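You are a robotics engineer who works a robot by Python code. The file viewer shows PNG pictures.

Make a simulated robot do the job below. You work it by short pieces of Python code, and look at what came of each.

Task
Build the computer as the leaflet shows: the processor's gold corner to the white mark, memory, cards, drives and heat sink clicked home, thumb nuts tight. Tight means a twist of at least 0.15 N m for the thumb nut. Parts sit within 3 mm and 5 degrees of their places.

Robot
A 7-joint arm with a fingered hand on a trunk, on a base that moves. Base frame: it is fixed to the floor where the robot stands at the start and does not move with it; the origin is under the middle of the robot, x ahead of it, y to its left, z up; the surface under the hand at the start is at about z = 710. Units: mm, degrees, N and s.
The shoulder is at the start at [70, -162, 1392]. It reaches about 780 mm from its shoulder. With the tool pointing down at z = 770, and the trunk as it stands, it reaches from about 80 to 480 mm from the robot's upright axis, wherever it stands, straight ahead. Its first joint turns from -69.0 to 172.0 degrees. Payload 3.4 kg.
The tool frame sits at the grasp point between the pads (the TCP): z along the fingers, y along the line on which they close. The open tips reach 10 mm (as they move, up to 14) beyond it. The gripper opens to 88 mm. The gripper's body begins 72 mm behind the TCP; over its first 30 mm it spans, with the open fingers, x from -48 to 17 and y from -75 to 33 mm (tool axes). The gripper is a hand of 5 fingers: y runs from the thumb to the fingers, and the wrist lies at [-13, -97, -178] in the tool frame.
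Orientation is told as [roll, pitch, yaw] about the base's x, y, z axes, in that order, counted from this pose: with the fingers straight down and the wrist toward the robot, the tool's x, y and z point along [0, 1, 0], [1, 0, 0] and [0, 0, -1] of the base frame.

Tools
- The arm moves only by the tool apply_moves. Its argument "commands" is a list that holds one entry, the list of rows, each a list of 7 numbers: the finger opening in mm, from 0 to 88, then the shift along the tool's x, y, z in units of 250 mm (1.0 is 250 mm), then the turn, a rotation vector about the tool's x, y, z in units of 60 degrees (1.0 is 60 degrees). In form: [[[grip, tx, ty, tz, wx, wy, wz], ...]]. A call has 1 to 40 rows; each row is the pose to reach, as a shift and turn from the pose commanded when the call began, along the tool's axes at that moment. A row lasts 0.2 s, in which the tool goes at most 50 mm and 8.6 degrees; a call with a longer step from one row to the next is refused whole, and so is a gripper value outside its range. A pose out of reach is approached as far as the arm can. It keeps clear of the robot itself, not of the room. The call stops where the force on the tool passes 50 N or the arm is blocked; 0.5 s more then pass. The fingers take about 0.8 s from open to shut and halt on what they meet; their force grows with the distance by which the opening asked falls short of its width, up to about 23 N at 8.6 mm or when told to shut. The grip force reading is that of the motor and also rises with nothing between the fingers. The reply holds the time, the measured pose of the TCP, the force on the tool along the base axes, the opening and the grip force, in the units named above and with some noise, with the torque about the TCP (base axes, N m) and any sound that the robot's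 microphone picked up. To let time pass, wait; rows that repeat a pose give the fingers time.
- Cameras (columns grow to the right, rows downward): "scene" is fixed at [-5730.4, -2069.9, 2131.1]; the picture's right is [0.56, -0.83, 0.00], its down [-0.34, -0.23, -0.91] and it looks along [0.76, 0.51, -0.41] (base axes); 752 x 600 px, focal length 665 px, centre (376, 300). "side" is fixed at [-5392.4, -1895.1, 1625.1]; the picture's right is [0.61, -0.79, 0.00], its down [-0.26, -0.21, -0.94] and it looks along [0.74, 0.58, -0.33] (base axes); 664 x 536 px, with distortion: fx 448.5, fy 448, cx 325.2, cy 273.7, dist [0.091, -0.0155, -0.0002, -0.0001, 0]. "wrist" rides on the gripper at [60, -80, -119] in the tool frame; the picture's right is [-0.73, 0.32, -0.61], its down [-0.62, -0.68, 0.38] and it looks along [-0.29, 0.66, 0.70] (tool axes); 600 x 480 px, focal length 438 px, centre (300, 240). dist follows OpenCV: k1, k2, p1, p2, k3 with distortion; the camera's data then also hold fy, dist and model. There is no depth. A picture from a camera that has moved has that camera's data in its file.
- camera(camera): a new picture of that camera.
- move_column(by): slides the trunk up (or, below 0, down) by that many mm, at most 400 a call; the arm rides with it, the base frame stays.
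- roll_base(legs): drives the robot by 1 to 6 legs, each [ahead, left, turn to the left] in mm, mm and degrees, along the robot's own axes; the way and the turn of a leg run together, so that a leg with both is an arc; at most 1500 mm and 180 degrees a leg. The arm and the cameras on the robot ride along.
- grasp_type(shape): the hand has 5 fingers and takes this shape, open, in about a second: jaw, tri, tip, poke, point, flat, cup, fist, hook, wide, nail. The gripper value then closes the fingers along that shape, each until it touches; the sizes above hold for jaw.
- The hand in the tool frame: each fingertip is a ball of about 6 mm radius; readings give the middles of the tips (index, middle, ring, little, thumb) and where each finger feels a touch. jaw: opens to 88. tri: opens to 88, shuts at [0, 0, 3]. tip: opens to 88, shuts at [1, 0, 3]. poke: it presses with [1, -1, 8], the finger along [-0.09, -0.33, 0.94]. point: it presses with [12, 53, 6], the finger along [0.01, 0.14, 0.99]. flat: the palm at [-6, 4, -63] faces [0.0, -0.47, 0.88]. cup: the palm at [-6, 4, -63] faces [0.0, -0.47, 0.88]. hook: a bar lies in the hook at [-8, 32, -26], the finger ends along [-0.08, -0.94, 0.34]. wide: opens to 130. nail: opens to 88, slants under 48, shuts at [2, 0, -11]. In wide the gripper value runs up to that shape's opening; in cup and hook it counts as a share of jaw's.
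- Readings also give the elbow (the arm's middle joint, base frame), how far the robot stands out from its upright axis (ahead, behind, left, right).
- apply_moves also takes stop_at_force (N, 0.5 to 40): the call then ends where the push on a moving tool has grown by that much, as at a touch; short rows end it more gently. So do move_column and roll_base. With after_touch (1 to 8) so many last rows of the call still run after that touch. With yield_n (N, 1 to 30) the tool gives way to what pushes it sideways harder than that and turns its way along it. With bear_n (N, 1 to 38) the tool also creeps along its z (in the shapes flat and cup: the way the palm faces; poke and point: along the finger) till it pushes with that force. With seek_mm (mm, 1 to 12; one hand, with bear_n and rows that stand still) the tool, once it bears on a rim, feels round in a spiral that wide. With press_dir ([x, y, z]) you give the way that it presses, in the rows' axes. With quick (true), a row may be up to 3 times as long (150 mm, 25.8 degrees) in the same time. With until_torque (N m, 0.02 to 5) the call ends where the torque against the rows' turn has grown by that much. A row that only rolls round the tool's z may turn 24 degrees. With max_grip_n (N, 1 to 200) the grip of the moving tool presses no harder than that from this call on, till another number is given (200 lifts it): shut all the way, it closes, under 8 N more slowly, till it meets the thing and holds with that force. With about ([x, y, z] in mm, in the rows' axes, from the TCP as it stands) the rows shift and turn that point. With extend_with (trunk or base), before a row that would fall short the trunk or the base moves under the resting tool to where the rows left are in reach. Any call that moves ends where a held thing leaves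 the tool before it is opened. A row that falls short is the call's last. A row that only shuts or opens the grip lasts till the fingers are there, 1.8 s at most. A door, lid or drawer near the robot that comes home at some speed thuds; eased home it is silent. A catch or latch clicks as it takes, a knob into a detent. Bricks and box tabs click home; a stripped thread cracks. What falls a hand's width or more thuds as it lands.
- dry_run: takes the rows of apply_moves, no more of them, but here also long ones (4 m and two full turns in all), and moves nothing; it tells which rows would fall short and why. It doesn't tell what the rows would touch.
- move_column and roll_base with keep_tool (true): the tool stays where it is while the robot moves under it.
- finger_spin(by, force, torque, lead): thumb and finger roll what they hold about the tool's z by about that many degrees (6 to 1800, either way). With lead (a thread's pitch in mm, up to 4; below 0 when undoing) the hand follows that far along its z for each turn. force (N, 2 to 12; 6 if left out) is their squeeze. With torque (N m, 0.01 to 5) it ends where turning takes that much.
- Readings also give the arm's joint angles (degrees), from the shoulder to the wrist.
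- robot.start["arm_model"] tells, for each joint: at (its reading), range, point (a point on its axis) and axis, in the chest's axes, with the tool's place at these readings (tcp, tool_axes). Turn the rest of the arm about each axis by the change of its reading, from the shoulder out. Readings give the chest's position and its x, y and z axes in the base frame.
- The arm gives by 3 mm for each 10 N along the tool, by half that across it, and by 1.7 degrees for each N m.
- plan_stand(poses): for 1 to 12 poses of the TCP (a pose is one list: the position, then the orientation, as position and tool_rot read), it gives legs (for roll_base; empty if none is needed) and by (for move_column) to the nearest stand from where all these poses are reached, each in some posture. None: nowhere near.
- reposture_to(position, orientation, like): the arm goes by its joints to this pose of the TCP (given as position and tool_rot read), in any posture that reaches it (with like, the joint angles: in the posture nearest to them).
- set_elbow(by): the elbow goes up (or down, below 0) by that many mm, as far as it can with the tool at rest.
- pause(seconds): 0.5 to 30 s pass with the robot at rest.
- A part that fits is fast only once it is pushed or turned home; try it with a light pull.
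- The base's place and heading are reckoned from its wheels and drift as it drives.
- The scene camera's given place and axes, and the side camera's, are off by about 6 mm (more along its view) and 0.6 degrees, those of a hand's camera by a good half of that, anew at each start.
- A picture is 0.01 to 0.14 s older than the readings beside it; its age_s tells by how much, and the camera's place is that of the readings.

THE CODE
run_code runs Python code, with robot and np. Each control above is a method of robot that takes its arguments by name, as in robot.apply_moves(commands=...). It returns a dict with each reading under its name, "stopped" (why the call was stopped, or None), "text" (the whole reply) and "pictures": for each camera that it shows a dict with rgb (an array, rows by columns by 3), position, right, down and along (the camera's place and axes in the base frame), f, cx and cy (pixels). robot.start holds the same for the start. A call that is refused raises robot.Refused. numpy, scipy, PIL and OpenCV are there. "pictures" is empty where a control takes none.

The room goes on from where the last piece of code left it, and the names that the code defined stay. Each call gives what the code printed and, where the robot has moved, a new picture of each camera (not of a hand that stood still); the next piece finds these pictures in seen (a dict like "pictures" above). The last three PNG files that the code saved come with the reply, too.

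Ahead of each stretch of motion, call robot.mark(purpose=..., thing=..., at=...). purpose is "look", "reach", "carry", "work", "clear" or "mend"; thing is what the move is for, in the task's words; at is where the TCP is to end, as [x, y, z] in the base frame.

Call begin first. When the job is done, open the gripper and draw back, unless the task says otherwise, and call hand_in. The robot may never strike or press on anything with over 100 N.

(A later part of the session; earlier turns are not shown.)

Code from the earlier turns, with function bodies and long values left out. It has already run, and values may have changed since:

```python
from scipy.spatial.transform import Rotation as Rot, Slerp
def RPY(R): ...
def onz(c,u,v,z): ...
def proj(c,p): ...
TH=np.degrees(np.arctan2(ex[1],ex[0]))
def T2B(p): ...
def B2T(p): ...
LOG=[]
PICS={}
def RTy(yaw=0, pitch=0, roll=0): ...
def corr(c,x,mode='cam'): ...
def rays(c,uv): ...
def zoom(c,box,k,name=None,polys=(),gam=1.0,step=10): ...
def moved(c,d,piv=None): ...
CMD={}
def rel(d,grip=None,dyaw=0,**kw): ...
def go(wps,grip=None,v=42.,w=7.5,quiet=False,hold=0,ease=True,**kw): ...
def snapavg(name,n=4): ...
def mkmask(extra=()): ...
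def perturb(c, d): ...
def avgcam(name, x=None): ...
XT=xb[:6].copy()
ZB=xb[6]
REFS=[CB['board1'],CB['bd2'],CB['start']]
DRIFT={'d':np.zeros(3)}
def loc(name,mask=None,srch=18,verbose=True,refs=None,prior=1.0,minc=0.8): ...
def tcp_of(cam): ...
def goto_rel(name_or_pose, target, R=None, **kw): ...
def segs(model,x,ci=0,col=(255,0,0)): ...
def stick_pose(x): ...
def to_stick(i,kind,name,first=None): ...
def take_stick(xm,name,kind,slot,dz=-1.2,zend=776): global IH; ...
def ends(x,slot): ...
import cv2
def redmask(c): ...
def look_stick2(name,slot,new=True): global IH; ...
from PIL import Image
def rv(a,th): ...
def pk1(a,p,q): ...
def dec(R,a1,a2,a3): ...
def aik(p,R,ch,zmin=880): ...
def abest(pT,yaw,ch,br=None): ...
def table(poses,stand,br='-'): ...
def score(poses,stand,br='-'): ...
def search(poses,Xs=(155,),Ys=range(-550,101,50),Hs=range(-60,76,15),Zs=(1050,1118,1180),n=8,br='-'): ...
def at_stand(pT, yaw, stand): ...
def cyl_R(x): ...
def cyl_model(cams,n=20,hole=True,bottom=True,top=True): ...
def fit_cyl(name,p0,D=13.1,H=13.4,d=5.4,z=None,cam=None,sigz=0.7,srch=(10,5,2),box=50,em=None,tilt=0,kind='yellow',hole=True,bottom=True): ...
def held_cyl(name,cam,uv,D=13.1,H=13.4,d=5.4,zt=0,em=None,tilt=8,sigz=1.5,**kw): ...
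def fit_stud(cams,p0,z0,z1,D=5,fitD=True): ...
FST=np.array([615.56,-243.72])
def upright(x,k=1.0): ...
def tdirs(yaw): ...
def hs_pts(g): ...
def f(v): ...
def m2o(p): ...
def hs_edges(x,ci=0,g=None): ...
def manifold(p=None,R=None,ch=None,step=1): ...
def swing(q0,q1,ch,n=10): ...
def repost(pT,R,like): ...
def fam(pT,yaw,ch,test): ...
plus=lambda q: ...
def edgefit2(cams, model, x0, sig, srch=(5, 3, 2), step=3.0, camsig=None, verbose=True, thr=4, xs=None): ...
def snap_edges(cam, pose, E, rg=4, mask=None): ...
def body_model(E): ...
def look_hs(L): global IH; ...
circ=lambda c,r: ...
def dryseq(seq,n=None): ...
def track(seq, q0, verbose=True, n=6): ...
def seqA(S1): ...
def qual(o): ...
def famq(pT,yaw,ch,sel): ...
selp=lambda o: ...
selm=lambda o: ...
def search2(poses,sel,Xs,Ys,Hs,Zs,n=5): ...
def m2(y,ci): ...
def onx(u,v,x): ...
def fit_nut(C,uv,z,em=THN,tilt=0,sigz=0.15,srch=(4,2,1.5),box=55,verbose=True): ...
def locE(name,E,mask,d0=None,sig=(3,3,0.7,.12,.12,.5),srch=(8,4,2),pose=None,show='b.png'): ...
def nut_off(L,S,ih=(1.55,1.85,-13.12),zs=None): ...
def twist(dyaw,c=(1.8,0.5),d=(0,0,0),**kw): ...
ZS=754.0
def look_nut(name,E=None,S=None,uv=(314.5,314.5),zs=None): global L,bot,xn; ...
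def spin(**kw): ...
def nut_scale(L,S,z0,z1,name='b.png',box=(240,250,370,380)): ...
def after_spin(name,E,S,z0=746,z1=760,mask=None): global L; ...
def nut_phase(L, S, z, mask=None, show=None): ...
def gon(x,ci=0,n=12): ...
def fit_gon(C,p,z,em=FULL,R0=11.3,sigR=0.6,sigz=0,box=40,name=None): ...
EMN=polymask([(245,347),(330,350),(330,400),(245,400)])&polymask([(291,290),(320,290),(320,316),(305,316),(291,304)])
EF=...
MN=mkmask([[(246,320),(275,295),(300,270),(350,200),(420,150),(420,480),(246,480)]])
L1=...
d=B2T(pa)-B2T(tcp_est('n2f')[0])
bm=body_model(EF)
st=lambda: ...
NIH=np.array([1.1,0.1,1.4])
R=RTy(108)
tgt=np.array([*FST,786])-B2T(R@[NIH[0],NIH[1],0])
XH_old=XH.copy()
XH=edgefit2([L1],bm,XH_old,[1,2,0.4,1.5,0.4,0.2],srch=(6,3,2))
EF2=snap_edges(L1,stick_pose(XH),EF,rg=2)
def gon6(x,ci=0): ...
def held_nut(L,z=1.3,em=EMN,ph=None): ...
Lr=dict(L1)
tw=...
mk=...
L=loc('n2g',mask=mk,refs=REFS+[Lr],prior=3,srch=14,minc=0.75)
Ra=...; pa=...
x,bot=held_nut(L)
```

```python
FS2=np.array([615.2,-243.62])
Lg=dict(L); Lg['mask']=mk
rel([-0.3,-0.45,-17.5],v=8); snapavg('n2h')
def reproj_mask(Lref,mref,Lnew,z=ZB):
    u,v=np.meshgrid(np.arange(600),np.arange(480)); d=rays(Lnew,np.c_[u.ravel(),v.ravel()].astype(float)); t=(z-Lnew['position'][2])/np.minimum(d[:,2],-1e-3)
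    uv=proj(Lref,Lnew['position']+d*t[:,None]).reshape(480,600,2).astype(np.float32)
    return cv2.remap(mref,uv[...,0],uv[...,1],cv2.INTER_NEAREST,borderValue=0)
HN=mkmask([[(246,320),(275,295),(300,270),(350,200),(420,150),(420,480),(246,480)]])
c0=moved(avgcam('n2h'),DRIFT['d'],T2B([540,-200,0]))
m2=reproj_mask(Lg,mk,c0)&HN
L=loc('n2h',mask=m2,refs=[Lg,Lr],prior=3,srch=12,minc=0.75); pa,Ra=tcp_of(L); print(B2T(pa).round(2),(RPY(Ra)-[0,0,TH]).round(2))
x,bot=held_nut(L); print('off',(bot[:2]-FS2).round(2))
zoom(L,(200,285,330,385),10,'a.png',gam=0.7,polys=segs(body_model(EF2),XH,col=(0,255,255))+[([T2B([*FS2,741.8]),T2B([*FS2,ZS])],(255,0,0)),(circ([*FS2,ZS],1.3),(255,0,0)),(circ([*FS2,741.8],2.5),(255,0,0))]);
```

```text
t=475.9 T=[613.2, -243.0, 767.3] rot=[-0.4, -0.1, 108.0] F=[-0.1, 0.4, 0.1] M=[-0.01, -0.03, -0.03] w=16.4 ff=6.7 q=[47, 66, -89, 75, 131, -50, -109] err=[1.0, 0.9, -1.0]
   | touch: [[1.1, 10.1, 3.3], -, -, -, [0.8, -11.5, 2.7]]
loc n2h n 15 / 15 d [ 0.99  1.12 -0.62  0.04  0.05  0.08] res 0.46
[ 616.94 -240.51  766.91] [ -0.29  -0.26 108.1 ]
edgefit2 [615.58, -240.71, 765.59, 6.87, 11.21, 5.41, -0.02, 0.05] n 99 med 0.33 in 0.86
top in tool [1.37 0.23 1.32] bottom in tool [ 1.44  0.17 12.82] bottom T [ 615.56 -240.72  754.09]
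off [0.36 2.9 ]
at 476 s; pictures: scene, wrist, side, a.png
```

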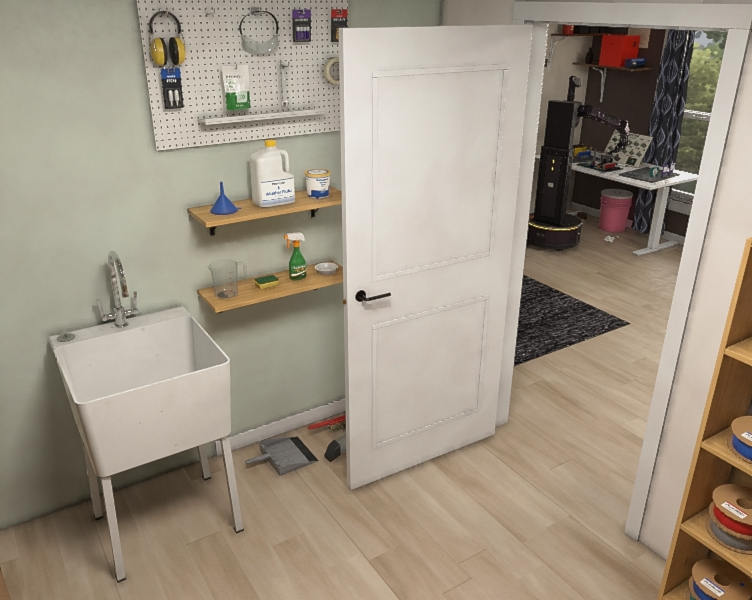

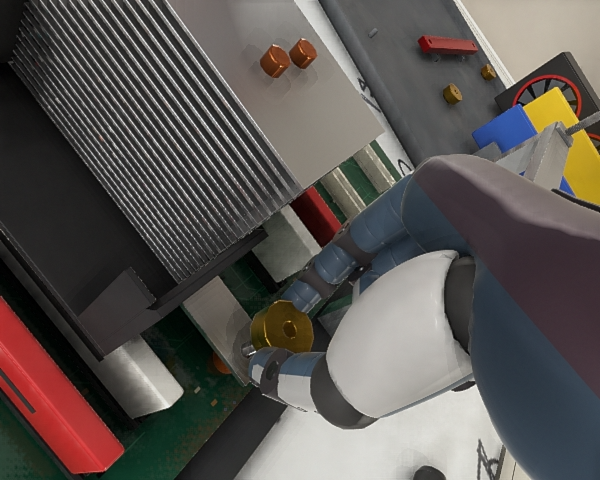

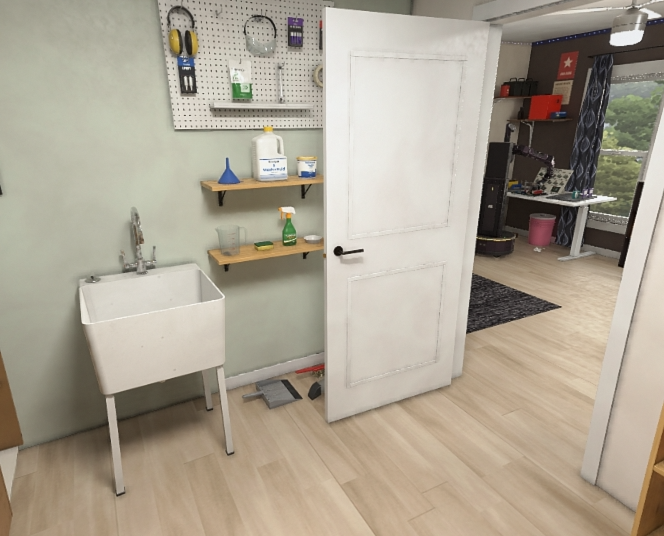

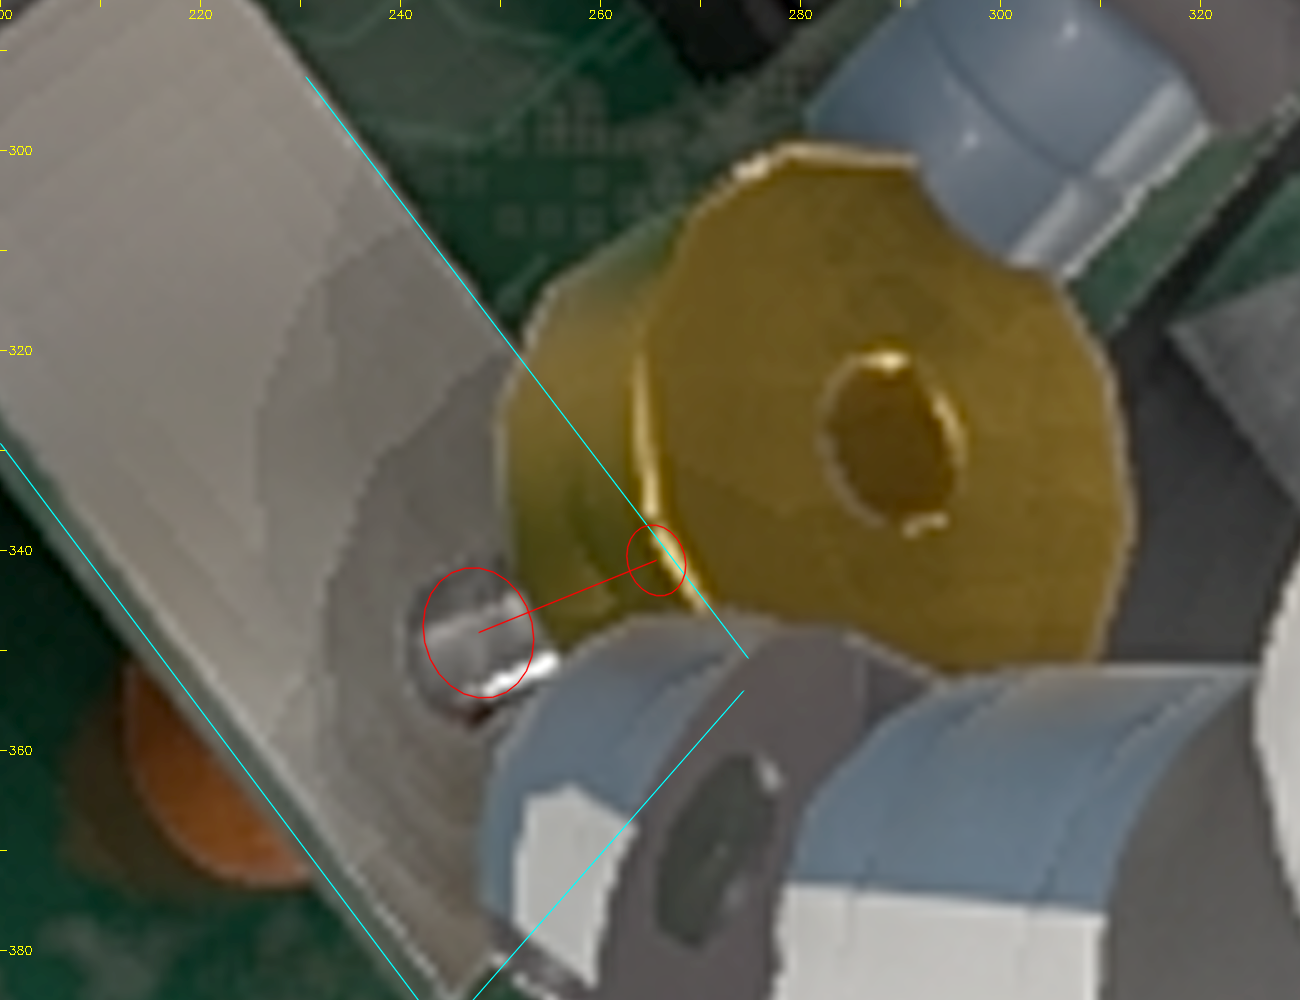

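```python
Lh=L
EG=[[[84.3,10.1,-88.3],[55,10.1,-88.3]],[[84.3,-10.1,-88.3],[55,-10.1,-88.3]],[[40,21.1,0],[40,-21.1,0]],[[39,22.1,0],[0,22.1,0]]]
for cy in (6.06,-6.06):
    A=np.radians([10,50,90,130,170]); P=[[13.1+3.0*np.cos(a),cy+3.0*np.sin(a),3.6] for a in A]; EG+=[[P[i],P[i+1]] for i in range(4)]
EG2=snap_edges(Lg,stick_pose(XH),EG,rg=3)
print(np.round(np.array(EG2)-np.array(EG),1)[:4].tolist())
bm2=body_model(EG2)
for c_init in (Lh,c0):
    c=dict(c_init); c['emask']=HN
    edgefit2([c],lambda x,ci:bm2(XH),[0.],[0],srch=(5,3,2,1.5),camsig=(3,3,1.5,.08,.08,.15)); L2=edgefit2.cams[0]
    pa,Ra=tcp_of(L2); print(B2T(pa).round(2),(RPY(Ra)-[0,0,TH]).round(2))
Image.fromarray(np.hstack([zoom(c,(140,0,400,400),3,gam=0.7,polys=segs(bm2,XH,col=(0,255,255))) for c in (Lg,L2)])).save('a.png')
for k in ('n2g','n2h'): print(B2T(PICS[k]['tcp']).round(1),B2T(tcp_of(corr(PICS[k],XT,'cam'))[0]).round(1),B2T(PICS[k]['cp']).round(1))
```

```text
[[[-0.0, 0.1, 0.1], [-0.0, 0.0, 0.0]], [[0.0, -0.6, -0.7], [0.0, -0.8, -0.8]], [[-0.3, 0.0, -0.0], [-0.1, 0.0, -0.0]], [[0.0, 0.0, 0.0], [-0.0, -0.1, -0.1]]]
edgefit2 [0.0] n 129 med 0.23 in 0.95
[[-0.36 -1.52  2.1   0.02 -0.01  0.01]]
[ 616.59 -242.    769.05] [ -0.31  -0.27 108.11]
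edgefit2 [0.0] n 131 med 0.24 in 0.95
[[ 0.5  -0.32  1.53  0.02 -0.01  0.04]]
[ 616.63 -242.02  769.08] [ -0.34  -0.22 108.06]
[ 614.2 -243.5  786.8] [ 615.1 -242.4  787.3] [ 612.5 -243.5  785.8]
[ 613.2 -243.   767.3] [ 613.8 -241.9  767.7] [ 612.2 -243.9  768.3]
at 476 s; pictures: a.png
```

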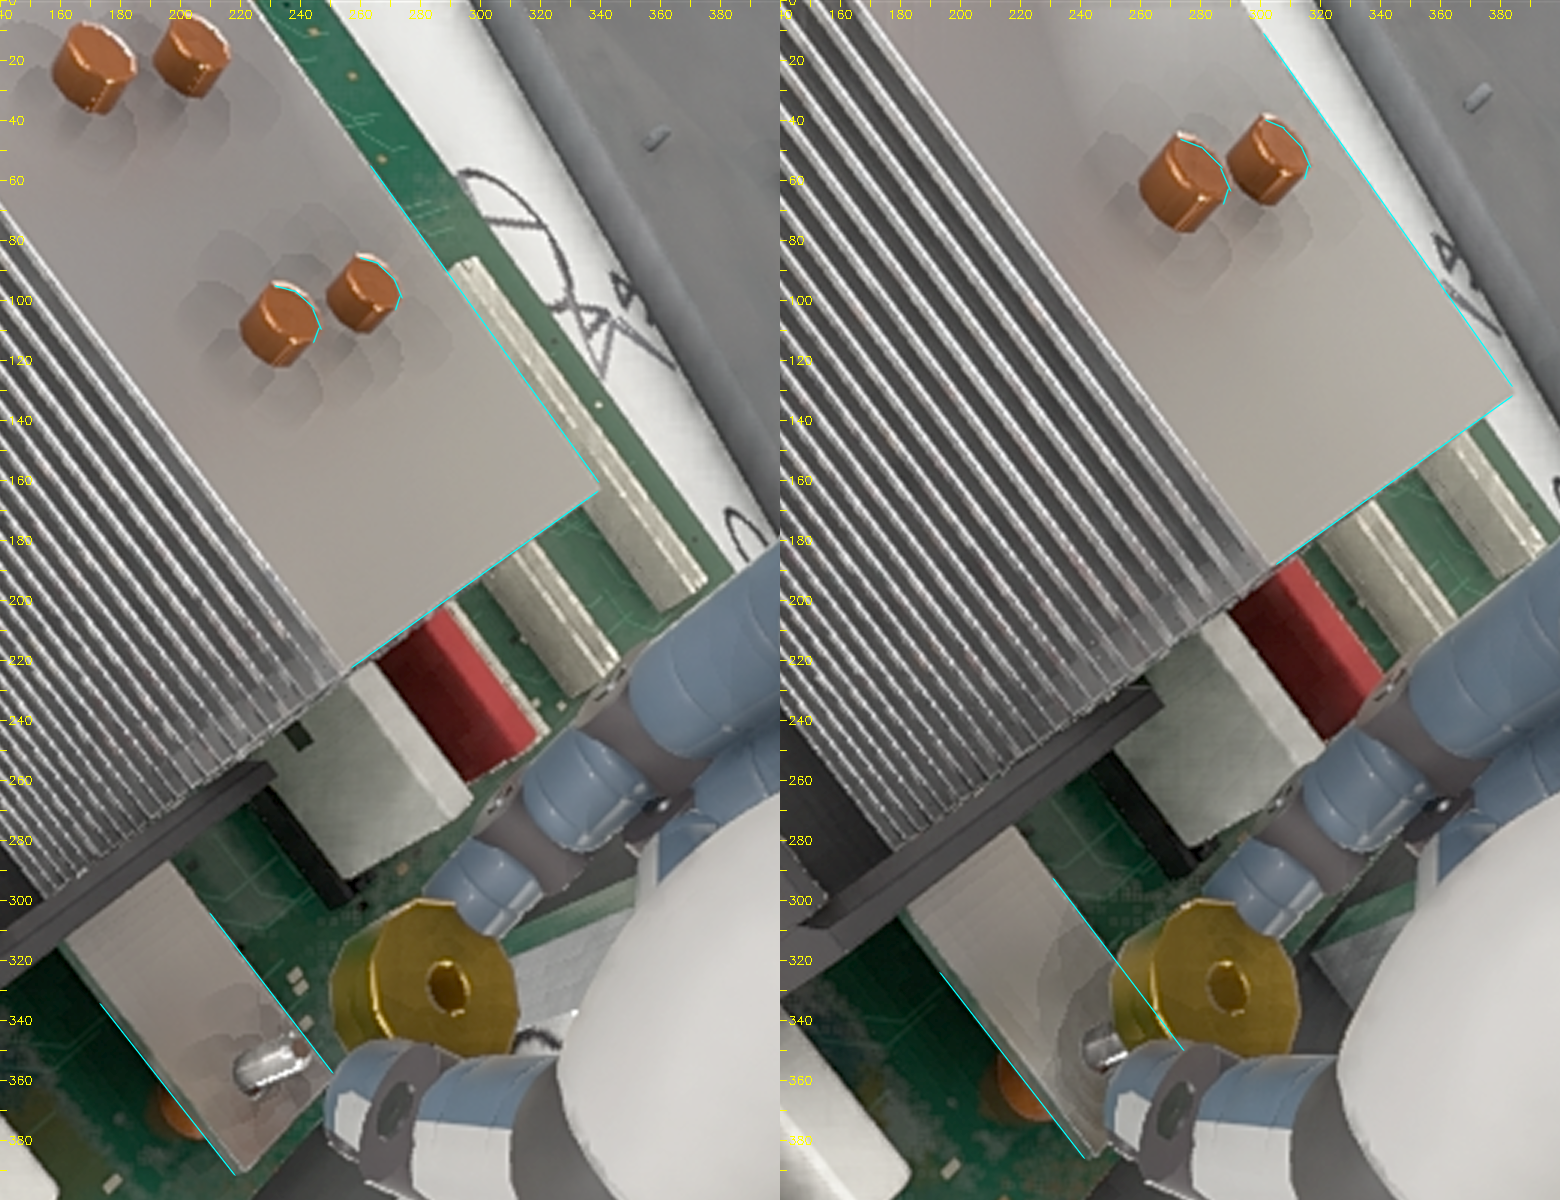

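```python
def locG(name,show=None):
    c=moved(avgcam(name),DRIFT['d'],T2B([540,-200,0])); c['emask']=HN
    edgefit2([c],lambda x,ci:bm2(XH),[0.],[0],srch=(6,3,2,1.5),camsig=(3,3,1.5,.08,.08,.15)); L=edgefit2.cams[0]; PICS[name]['loc']=L
    pa,Ra=tcp_of(L); print('TCP',B2T(pa).round(2),(RPY(Ra)-[0,0,TH]).round(2),'stud in tool',(Ra.T@(T2B([*FS2,ZS])-pa)).round(2)); return L
DRIFT['d']=(3.1,0.4,0)
rel([0,-1.5,-0.6],v=3,hold=1); snapavg('n2i'); L=locG('n2i'); x,bot=held_nut(L); print('off',(bot[:2]-FS2).round(2))
```

```text
t=476.4 T=[613.8, -244.6, 767.1] rot=[-0.4, -0.1, 108.0] F=[0.4, 0.2, -1.4] M=[-0.01, 0.06, 0.03] w=16.4 ff=6.8 q=[47, 66, -89, 75, 131, -50, -109] err=[1.6, 0.8, -0.6]
   | touch: [[1.6, 9.5, 3.1], -, -, -, [0.2, -10.4, 1.6]]
edgefit2 [0.0] n 106 med 0.27 in 0.86
[[-1.11  2.18 -1.19  0.01 -0.01  0.02]]
TCP [ 616.53 -241.64  765.83] [ -0.37  -0.11 108.02] stud in tool [ 1.95 -1.5  11.81]
edgefit2 [615.1, -241.88, 764.48, 6.84, 11.21, 5.37, 0.45, -0.64] n 97 med 0.26 in 0.88
top in tool [1.44 0.21 1.34] bottom in tool [ 1.37  0.23 12.84] bottom T [ 615.23 -241.79  752.98]
off [0.03 1.83]
at 476 s; pictures: scene, wrist, side
```

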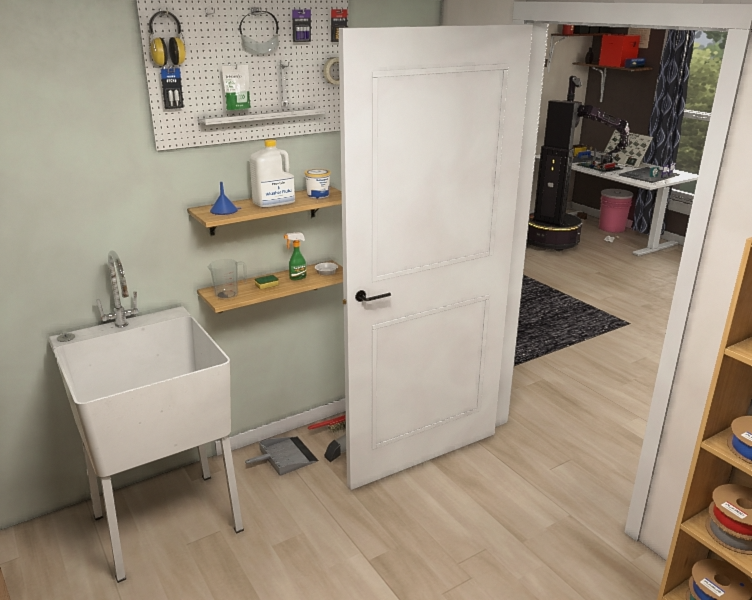

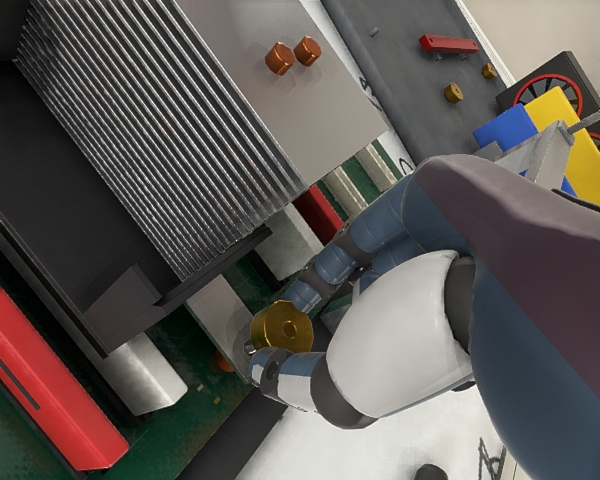

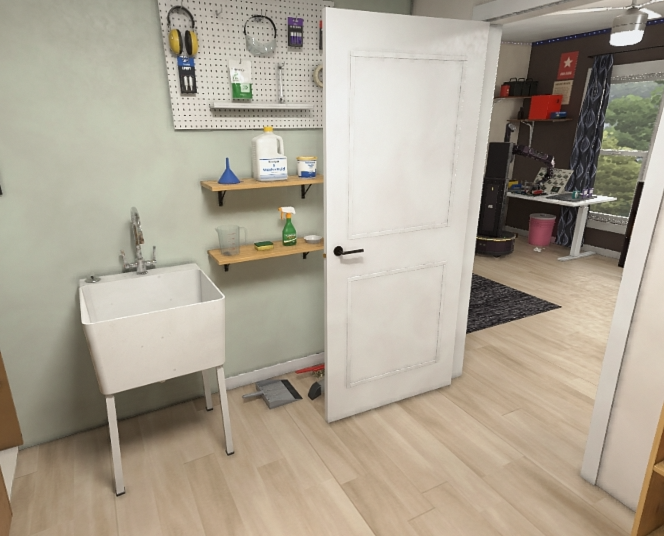

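```python
c=perturb(L2,np.array([0,-1.5,-0.6,0,0,0])); c['rgb']=PICS['n2i']['rgb']; c['emask']=HN
edgefit2([c],lambda x,ci:bm2(XH),[0.],[0],srch=(3,2,1.5),camsig=(1,1,1,.05,.05,.1)); L3=edgefit2.cams[0]
pa,Ra=tcp_of(L3); print(B2T(pa).round(2),(RPY(Ra)-[0,0,TH]).round(2))
Image.fromarray(np.hstack([zoom(c,(180,0,400,400),4,gam=0.7,polys=segs(bm2,XH,col=(0,255,255))) for c in (L,L3)])).save('a.png')
x,bot=held_nut(L3); print('off',(bot[:2]-FS2).round(2))
```

```text
edgefit2 [0.0] n 125 med 0.24 in 0.94
[[-0.1   0.37 -0.2   0.01  0.   -0.  ]]
[ 616.54 -243.14  768.29] [ -0.34  -0.23 108.06]
edgefit2 [615.11, -243.38, 766.94, 6.93, 11.21, 5.37, 0.61, -0.67] n 97 med 0.25 in 0.91
top in tool [1.45 0.21 1.34] bottom in tool [ 1.35  0.23 12.84] bottom T [ 615.24 -243.26  755.44]
off [0.04 0.36]
at 476 s; pictures: a.png
```

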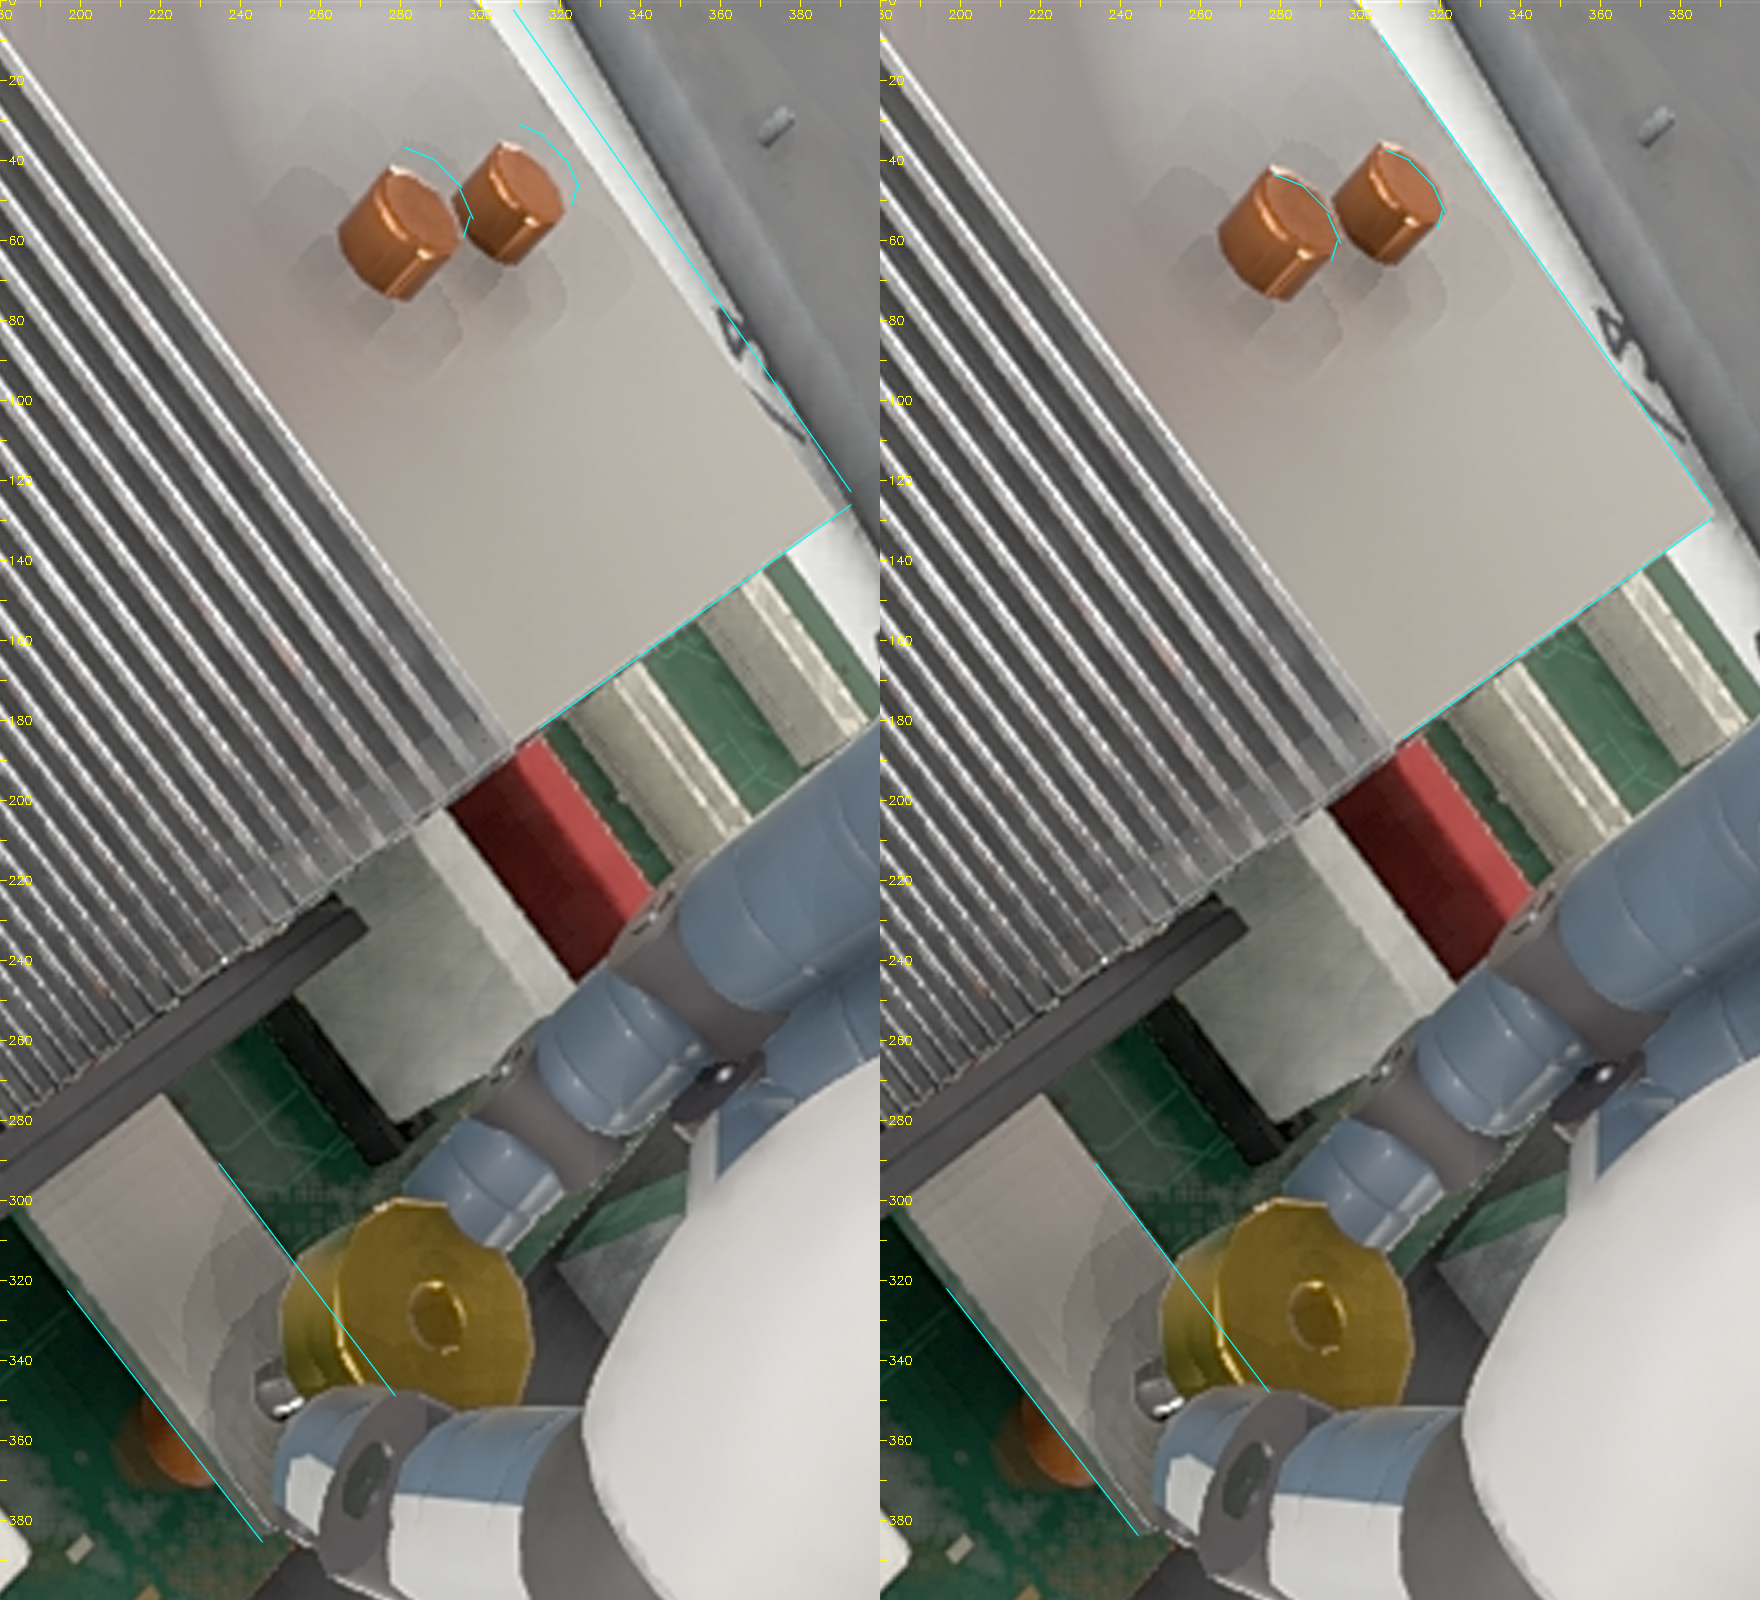

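```python
def locT(name,Lprev,dmove,E=None,pose=None,mask=None,srch=(4,2,1.5),sig=(1.2,1.2,1.2,.06,.06,.15),dyaw=0):
    c=perturb(Lprev,np.array([*dmove,0,0,0])); c['rgb']=PICS[name]['rgb']; c['emask']=HN if mask is None else mask
    m=bm2 if E is None else body_model(E); xp=XH if pose is None else pose
    edgefit2([c],lambda x,ci:m(xp),[0.],[0],srch=srch,camsig=sig); L=edgefit2.cams[0]; PICS[name]['loc']=L
    pa,Ra=tcp_of(L); print('TCP',B2T(pa).round(2),(RPY(Ra)-[0,0,TH]).round(2)); return L
PICS['n2i']['loc']=L3; PICS['n2h']['loc']=L2
robot.mark(purpose='work',thing='thumb nut',at=T2B([*m2o(FS2),757]).tolist())
r=rel([0,-0.3,0],hold=13,bear_n=2.5); snapavg('n2j')
dm=B2T(PICS['n2j']['tcp']-PICS['n2i']['tcp']); L4=locT('n2j',L3,[0,-0.3,dm[2]])
x,bot=held_nut(L4,z=1.0); print('off',(bot[:2]-FS2).round(2))
zoom(L4,(200,285,330,385),10,'a.png',gam=0.7,polys=segs(bm2,XH,col=(0,255,255))+[([T2B([*FS2,741.8]),T2B([*FS2,ZS])],(255,0,0))]+segs(gon6,x,col=(0,255,255)));
```

```text
t=479.5 T=[613.9, -244.6, 756.7] rot=[-0.4, -0.1, 108.0] F=[-0.3, -1.1, 3.1] M=[-0.02, 0.02, 0.02] w=16.9 ff=7.2 q=[46, 64, -89, 73, 132, -50, -111] err=[1.6, 1.1, 0.0]
   | mean force: [0.07, -0.25, 0.28]
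   | touch: [[0.9, 10.0, 3.3], -, -, -, [-0.3, -10.8, 1.5]]
edgefit2 [0.0] n 115 med 0.22 in 0.9
[[-0.1  -0.08  0.09  0.01 -0.    0.03]]
TCP [ 616.4  -243.49  757.99] [ -0.35  -0.24 108.09]
edgefit2 [615.38, -243.5, 757.02, 6.85, 11.21, 5.4, 1.93, 0.57] n 98 med 0.3 in 0.82
top in tool [0.98 0.3  0.97] bottom in tool [ 1.04  0.65 12.46] bottom T [ 615.27 -243.12  745.52]
off [0.07 0.5 ]
at 480 s; pictures: scene, wrist, side, a.png
```

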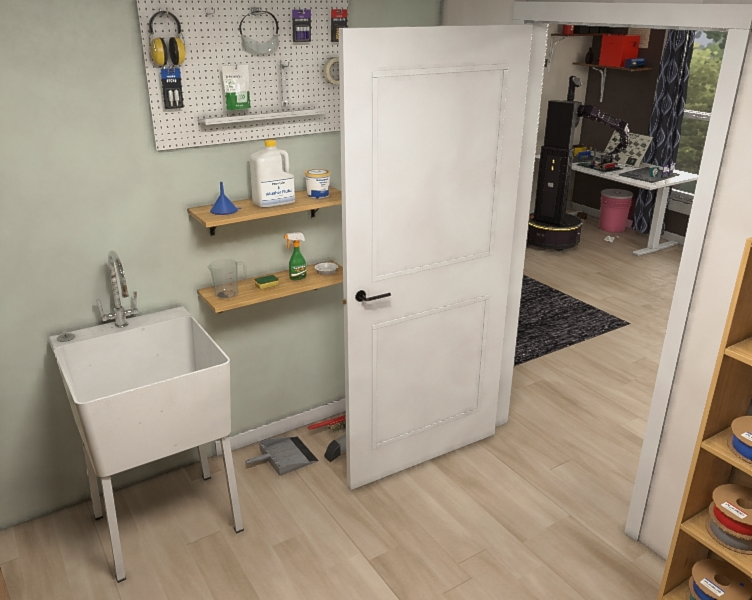

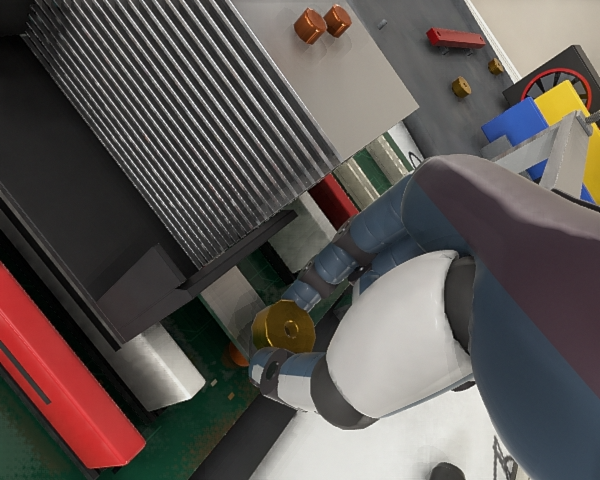

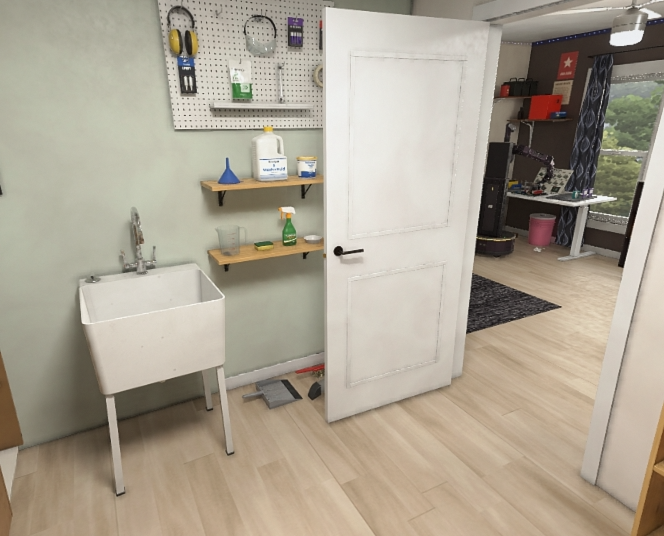

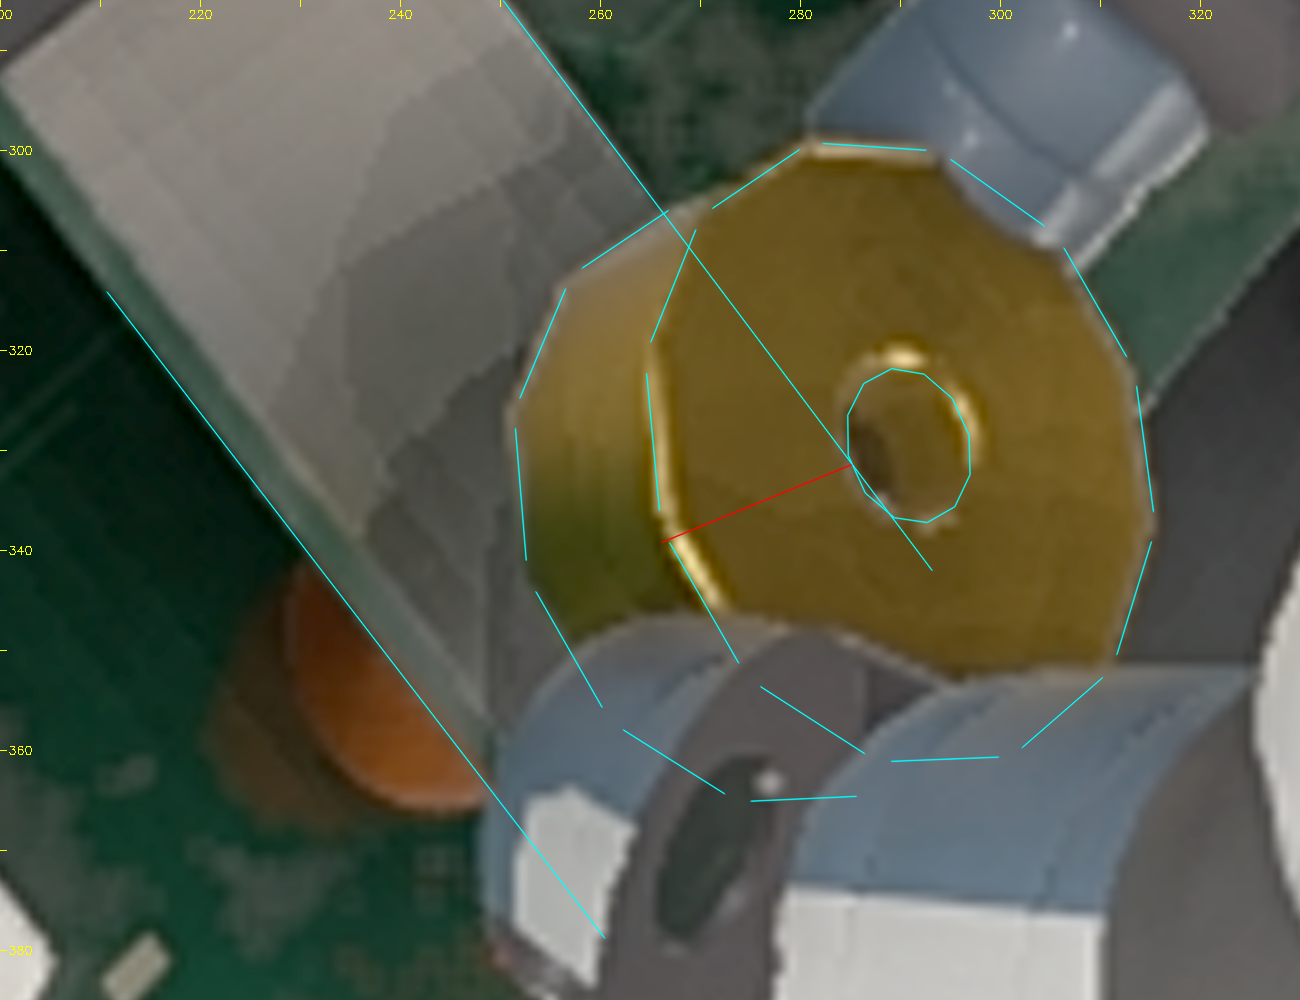

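```python
robot.mark(purpose='work',thing='thumb nut',at=T2B([*m2o(FS2),751.5]).tolist())
r=spin(by=1500,force=8,lead=1.25,torque=0.1); snapavg('n2k')
dm=B2T(PICS['n2k']['tcp']-PICS['n2j']['tcp']); print(dm)
L5=locT('n2k',L4,[0,0,dm[2]],srch=(6,3,2,1.5))
zoom(L5,(200,285,330,385),10,'a.png',gam=0.7,polys=segs(bm2,XH,col=(0,255,255))+[([T2B([*FS2,z])],(255,0,0)) for z in (750,752,754,756,758)]);
```

```text
t=561.7 T=[612.8, -246.2, 752.7] rot=[0.2, -0.2, 55.7] F=[0.0, 0.2, 0.9] M=[-0.01, -0.0, 0.0] w=22.5 ff=0.0 q=[17, 72, -64, 93, 90, -13, -34]
   | mean force: [0.37, 0.37, 0.62]
   | touch: [[-0.6, 10.9, 3.2], -, -, -, -]
   | fingers rolled: 1369.0
   | strokes: 30
[-1.12128836 -1.68603452 -4.        ]
edgefit2 [0.0] n 41 med 0.21 in 0.78
[[-0.7   0.45  1.11  0.    0.   -0.02]]
TCP [ 615.72 -243.04  755.11] [ -0.35  -0.24 108.07]
at 562 s; pictures: scene, wrist, side, a.png
```

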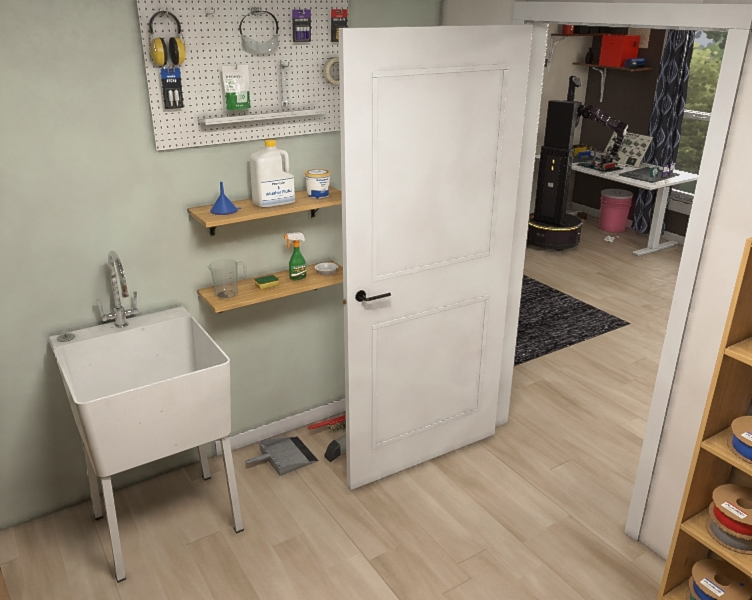

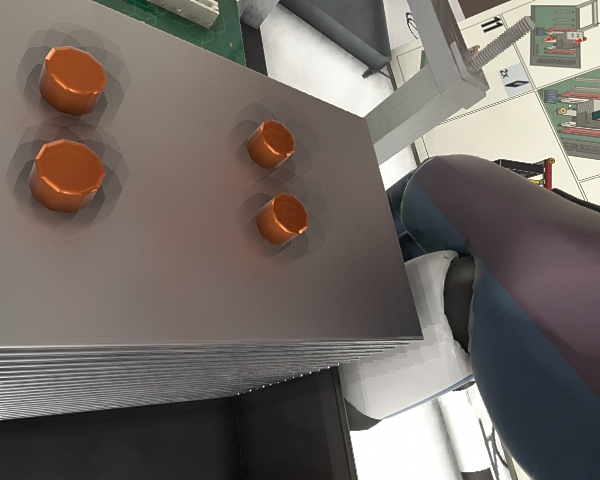

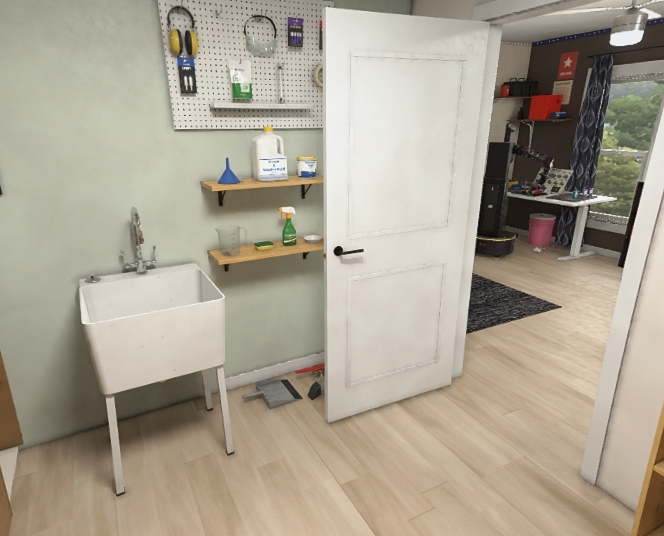

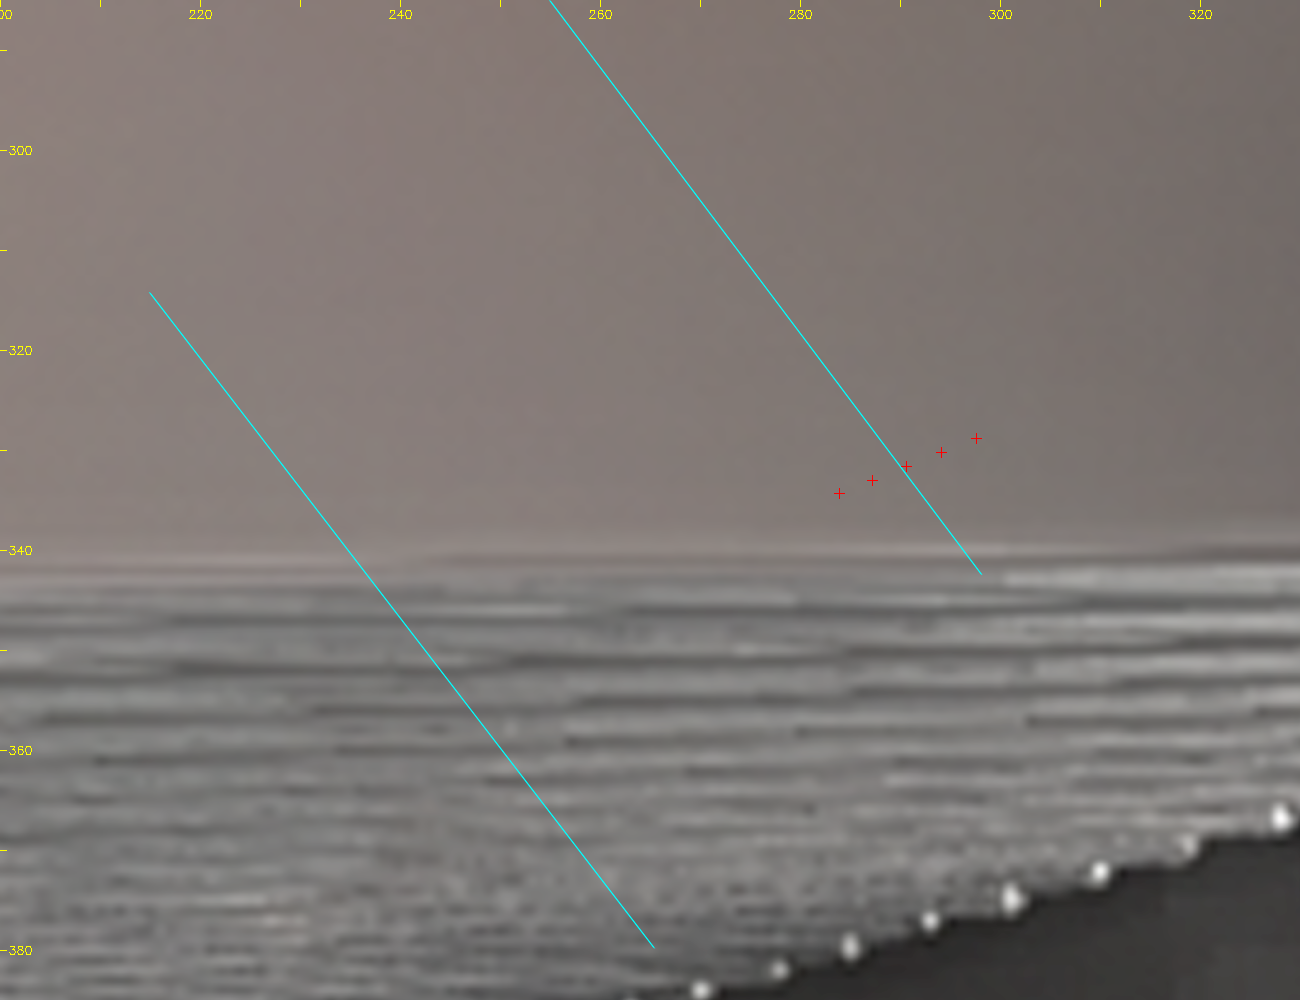

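```python
print(r['text']); print(r['stopped'])
for l in LOG:
    if 'fingers rolled' in l.get('text',''): print(l['time_s'],l['tool_rot'],l['stopped'],[s for s in l['text'].split('\n') if s.startswith(('fingers rolled','strokes','stopped'))])
```

```text
time_s: 561.7
position: [464.0, -469.9, 752.7]
tool_rot: [0.2, -0.2, 32.2]
wrist_force: [0.1, 0.2, 0.9]
mean force: [0.37, 0.37, 0.62]
wrist_torque: [-0.01, 0.0, 0.0]
width: 22.5
finger_force: 0.0
shape: tip
fingertips: [[-0.3, 16.0, 2.7], [-6.9, -2.7, -50.1], [-20.9, -3.6, -55.1], [-30.8, -4.6, -59.0], [-0.8, -14.5, 2.1]]
touch: [[-0.6, 10.9, 3.2], -, -, -, -]
joint angles: [17.2, 71.6, -63.7, 92.9, 90.0, -12.9, -33.6]
elbow: [205.7, -579.4, 1114.9]
trunk travel left (down, up): [-713.0, 227.0]
robot x, y, heading: [113.7, -126.6, -3.8]
stands out: [414.0, 261.0, 261.0, 513.0]
chest position: [115.7, -129.1, 1226.6]
chest axes: [[0.9982, -0.0603, 0.0], [0.0603, 0.9982, 0.0023], [-0.0001, -0.0023, 1.0]]
fingers rolled: 1369.0
strokes: 30
None
305.1 [0.1, -0.3, -101.4] None ['fingers rolled: 361.0', 'strokes: 12']
348.8 [0.0, 0.2, -110.2] None ['fingers rolled: 727.0', 'strokes: 18']
386.1 [0.3, 0.3, -100.7] the twist at the wrist rose to the torque asked for ['fingers rolled: 369.0', 'strokes: 11', 'stopped: the twist at the wrist rose to the torque asked for']
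412.1 [0.2, 0.2, -107.9] None ['fingers rolled: 180.0', 'strokes: 8']
446.9 [0.2, 0.2, -107.9] None ['fingers rolled: 403.0', 'strokes: 16']
561.7 [0.2, -0.2, 32.2] None ['fingers rolled: 1369.0', 'strokes: 30']
at 562 s; pictures: none, as the robot has not moved
```

```python
robot.mark(purpose='work',thing='thumb nut',at=T2B([*m2o(FS2),751.5]).tolist())
cp=PICS['n2j']['cp'].copy(); cp[2]=751.6
r=go([(CMD['p'],CMD['R'],28.),(cp,RTy(109),28.)],w=8,stop_at_force=6); snapavg('n2l')
dm=B2T(PICS['n2l']['tcp']-PICS['n2j']['tcp']); print(dm)
c=moved(L4,(0,0,1.0),tcp_of(L4)[0])
L5=locT('n2l',c,dm,srch=(8,4,2,1.5),sig=(2,2,1,.2,.2,.5))
zoom(L5,(200,285,330,385),10,'a.png',gam=0.7,polys=segs(bm2,XH,col=(0,255,255))+[([T2B([*FS2,z])],(255,0,0)) for z in (750,752,754,756,758)]);
zoom(L5,(180,0,440,400),3,'b.png',gam=0.7,polys=segs(bm2,XH,col=(0,255,255)));
```

```text
t=563.8 T=[611.8, -245.3, 752.0] rot=[0.1, 0.2, 109.0] F=[1.2, -0.7, -0.3] M=[-0.01, -0.0, 0.02] w=30.9 ff=0.1 q=[24, 59, -52, 71, 110, -62, -103] err=[-0.4, 0.4, 0.4]
[-2.05783077 -0.78443133 -4.7       ]
edgefit2 [0.0] n 92 med 0.19 in 0.95
[[ 1.47  0.47 -0.57  0.01  0.   -0.2 ]]
TCP [ 616.14 -243.91  752.73] [ -0.35  -0.24 108.89]
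at 564 s; pictures: scene, wrist, side, a.png, b.png
```

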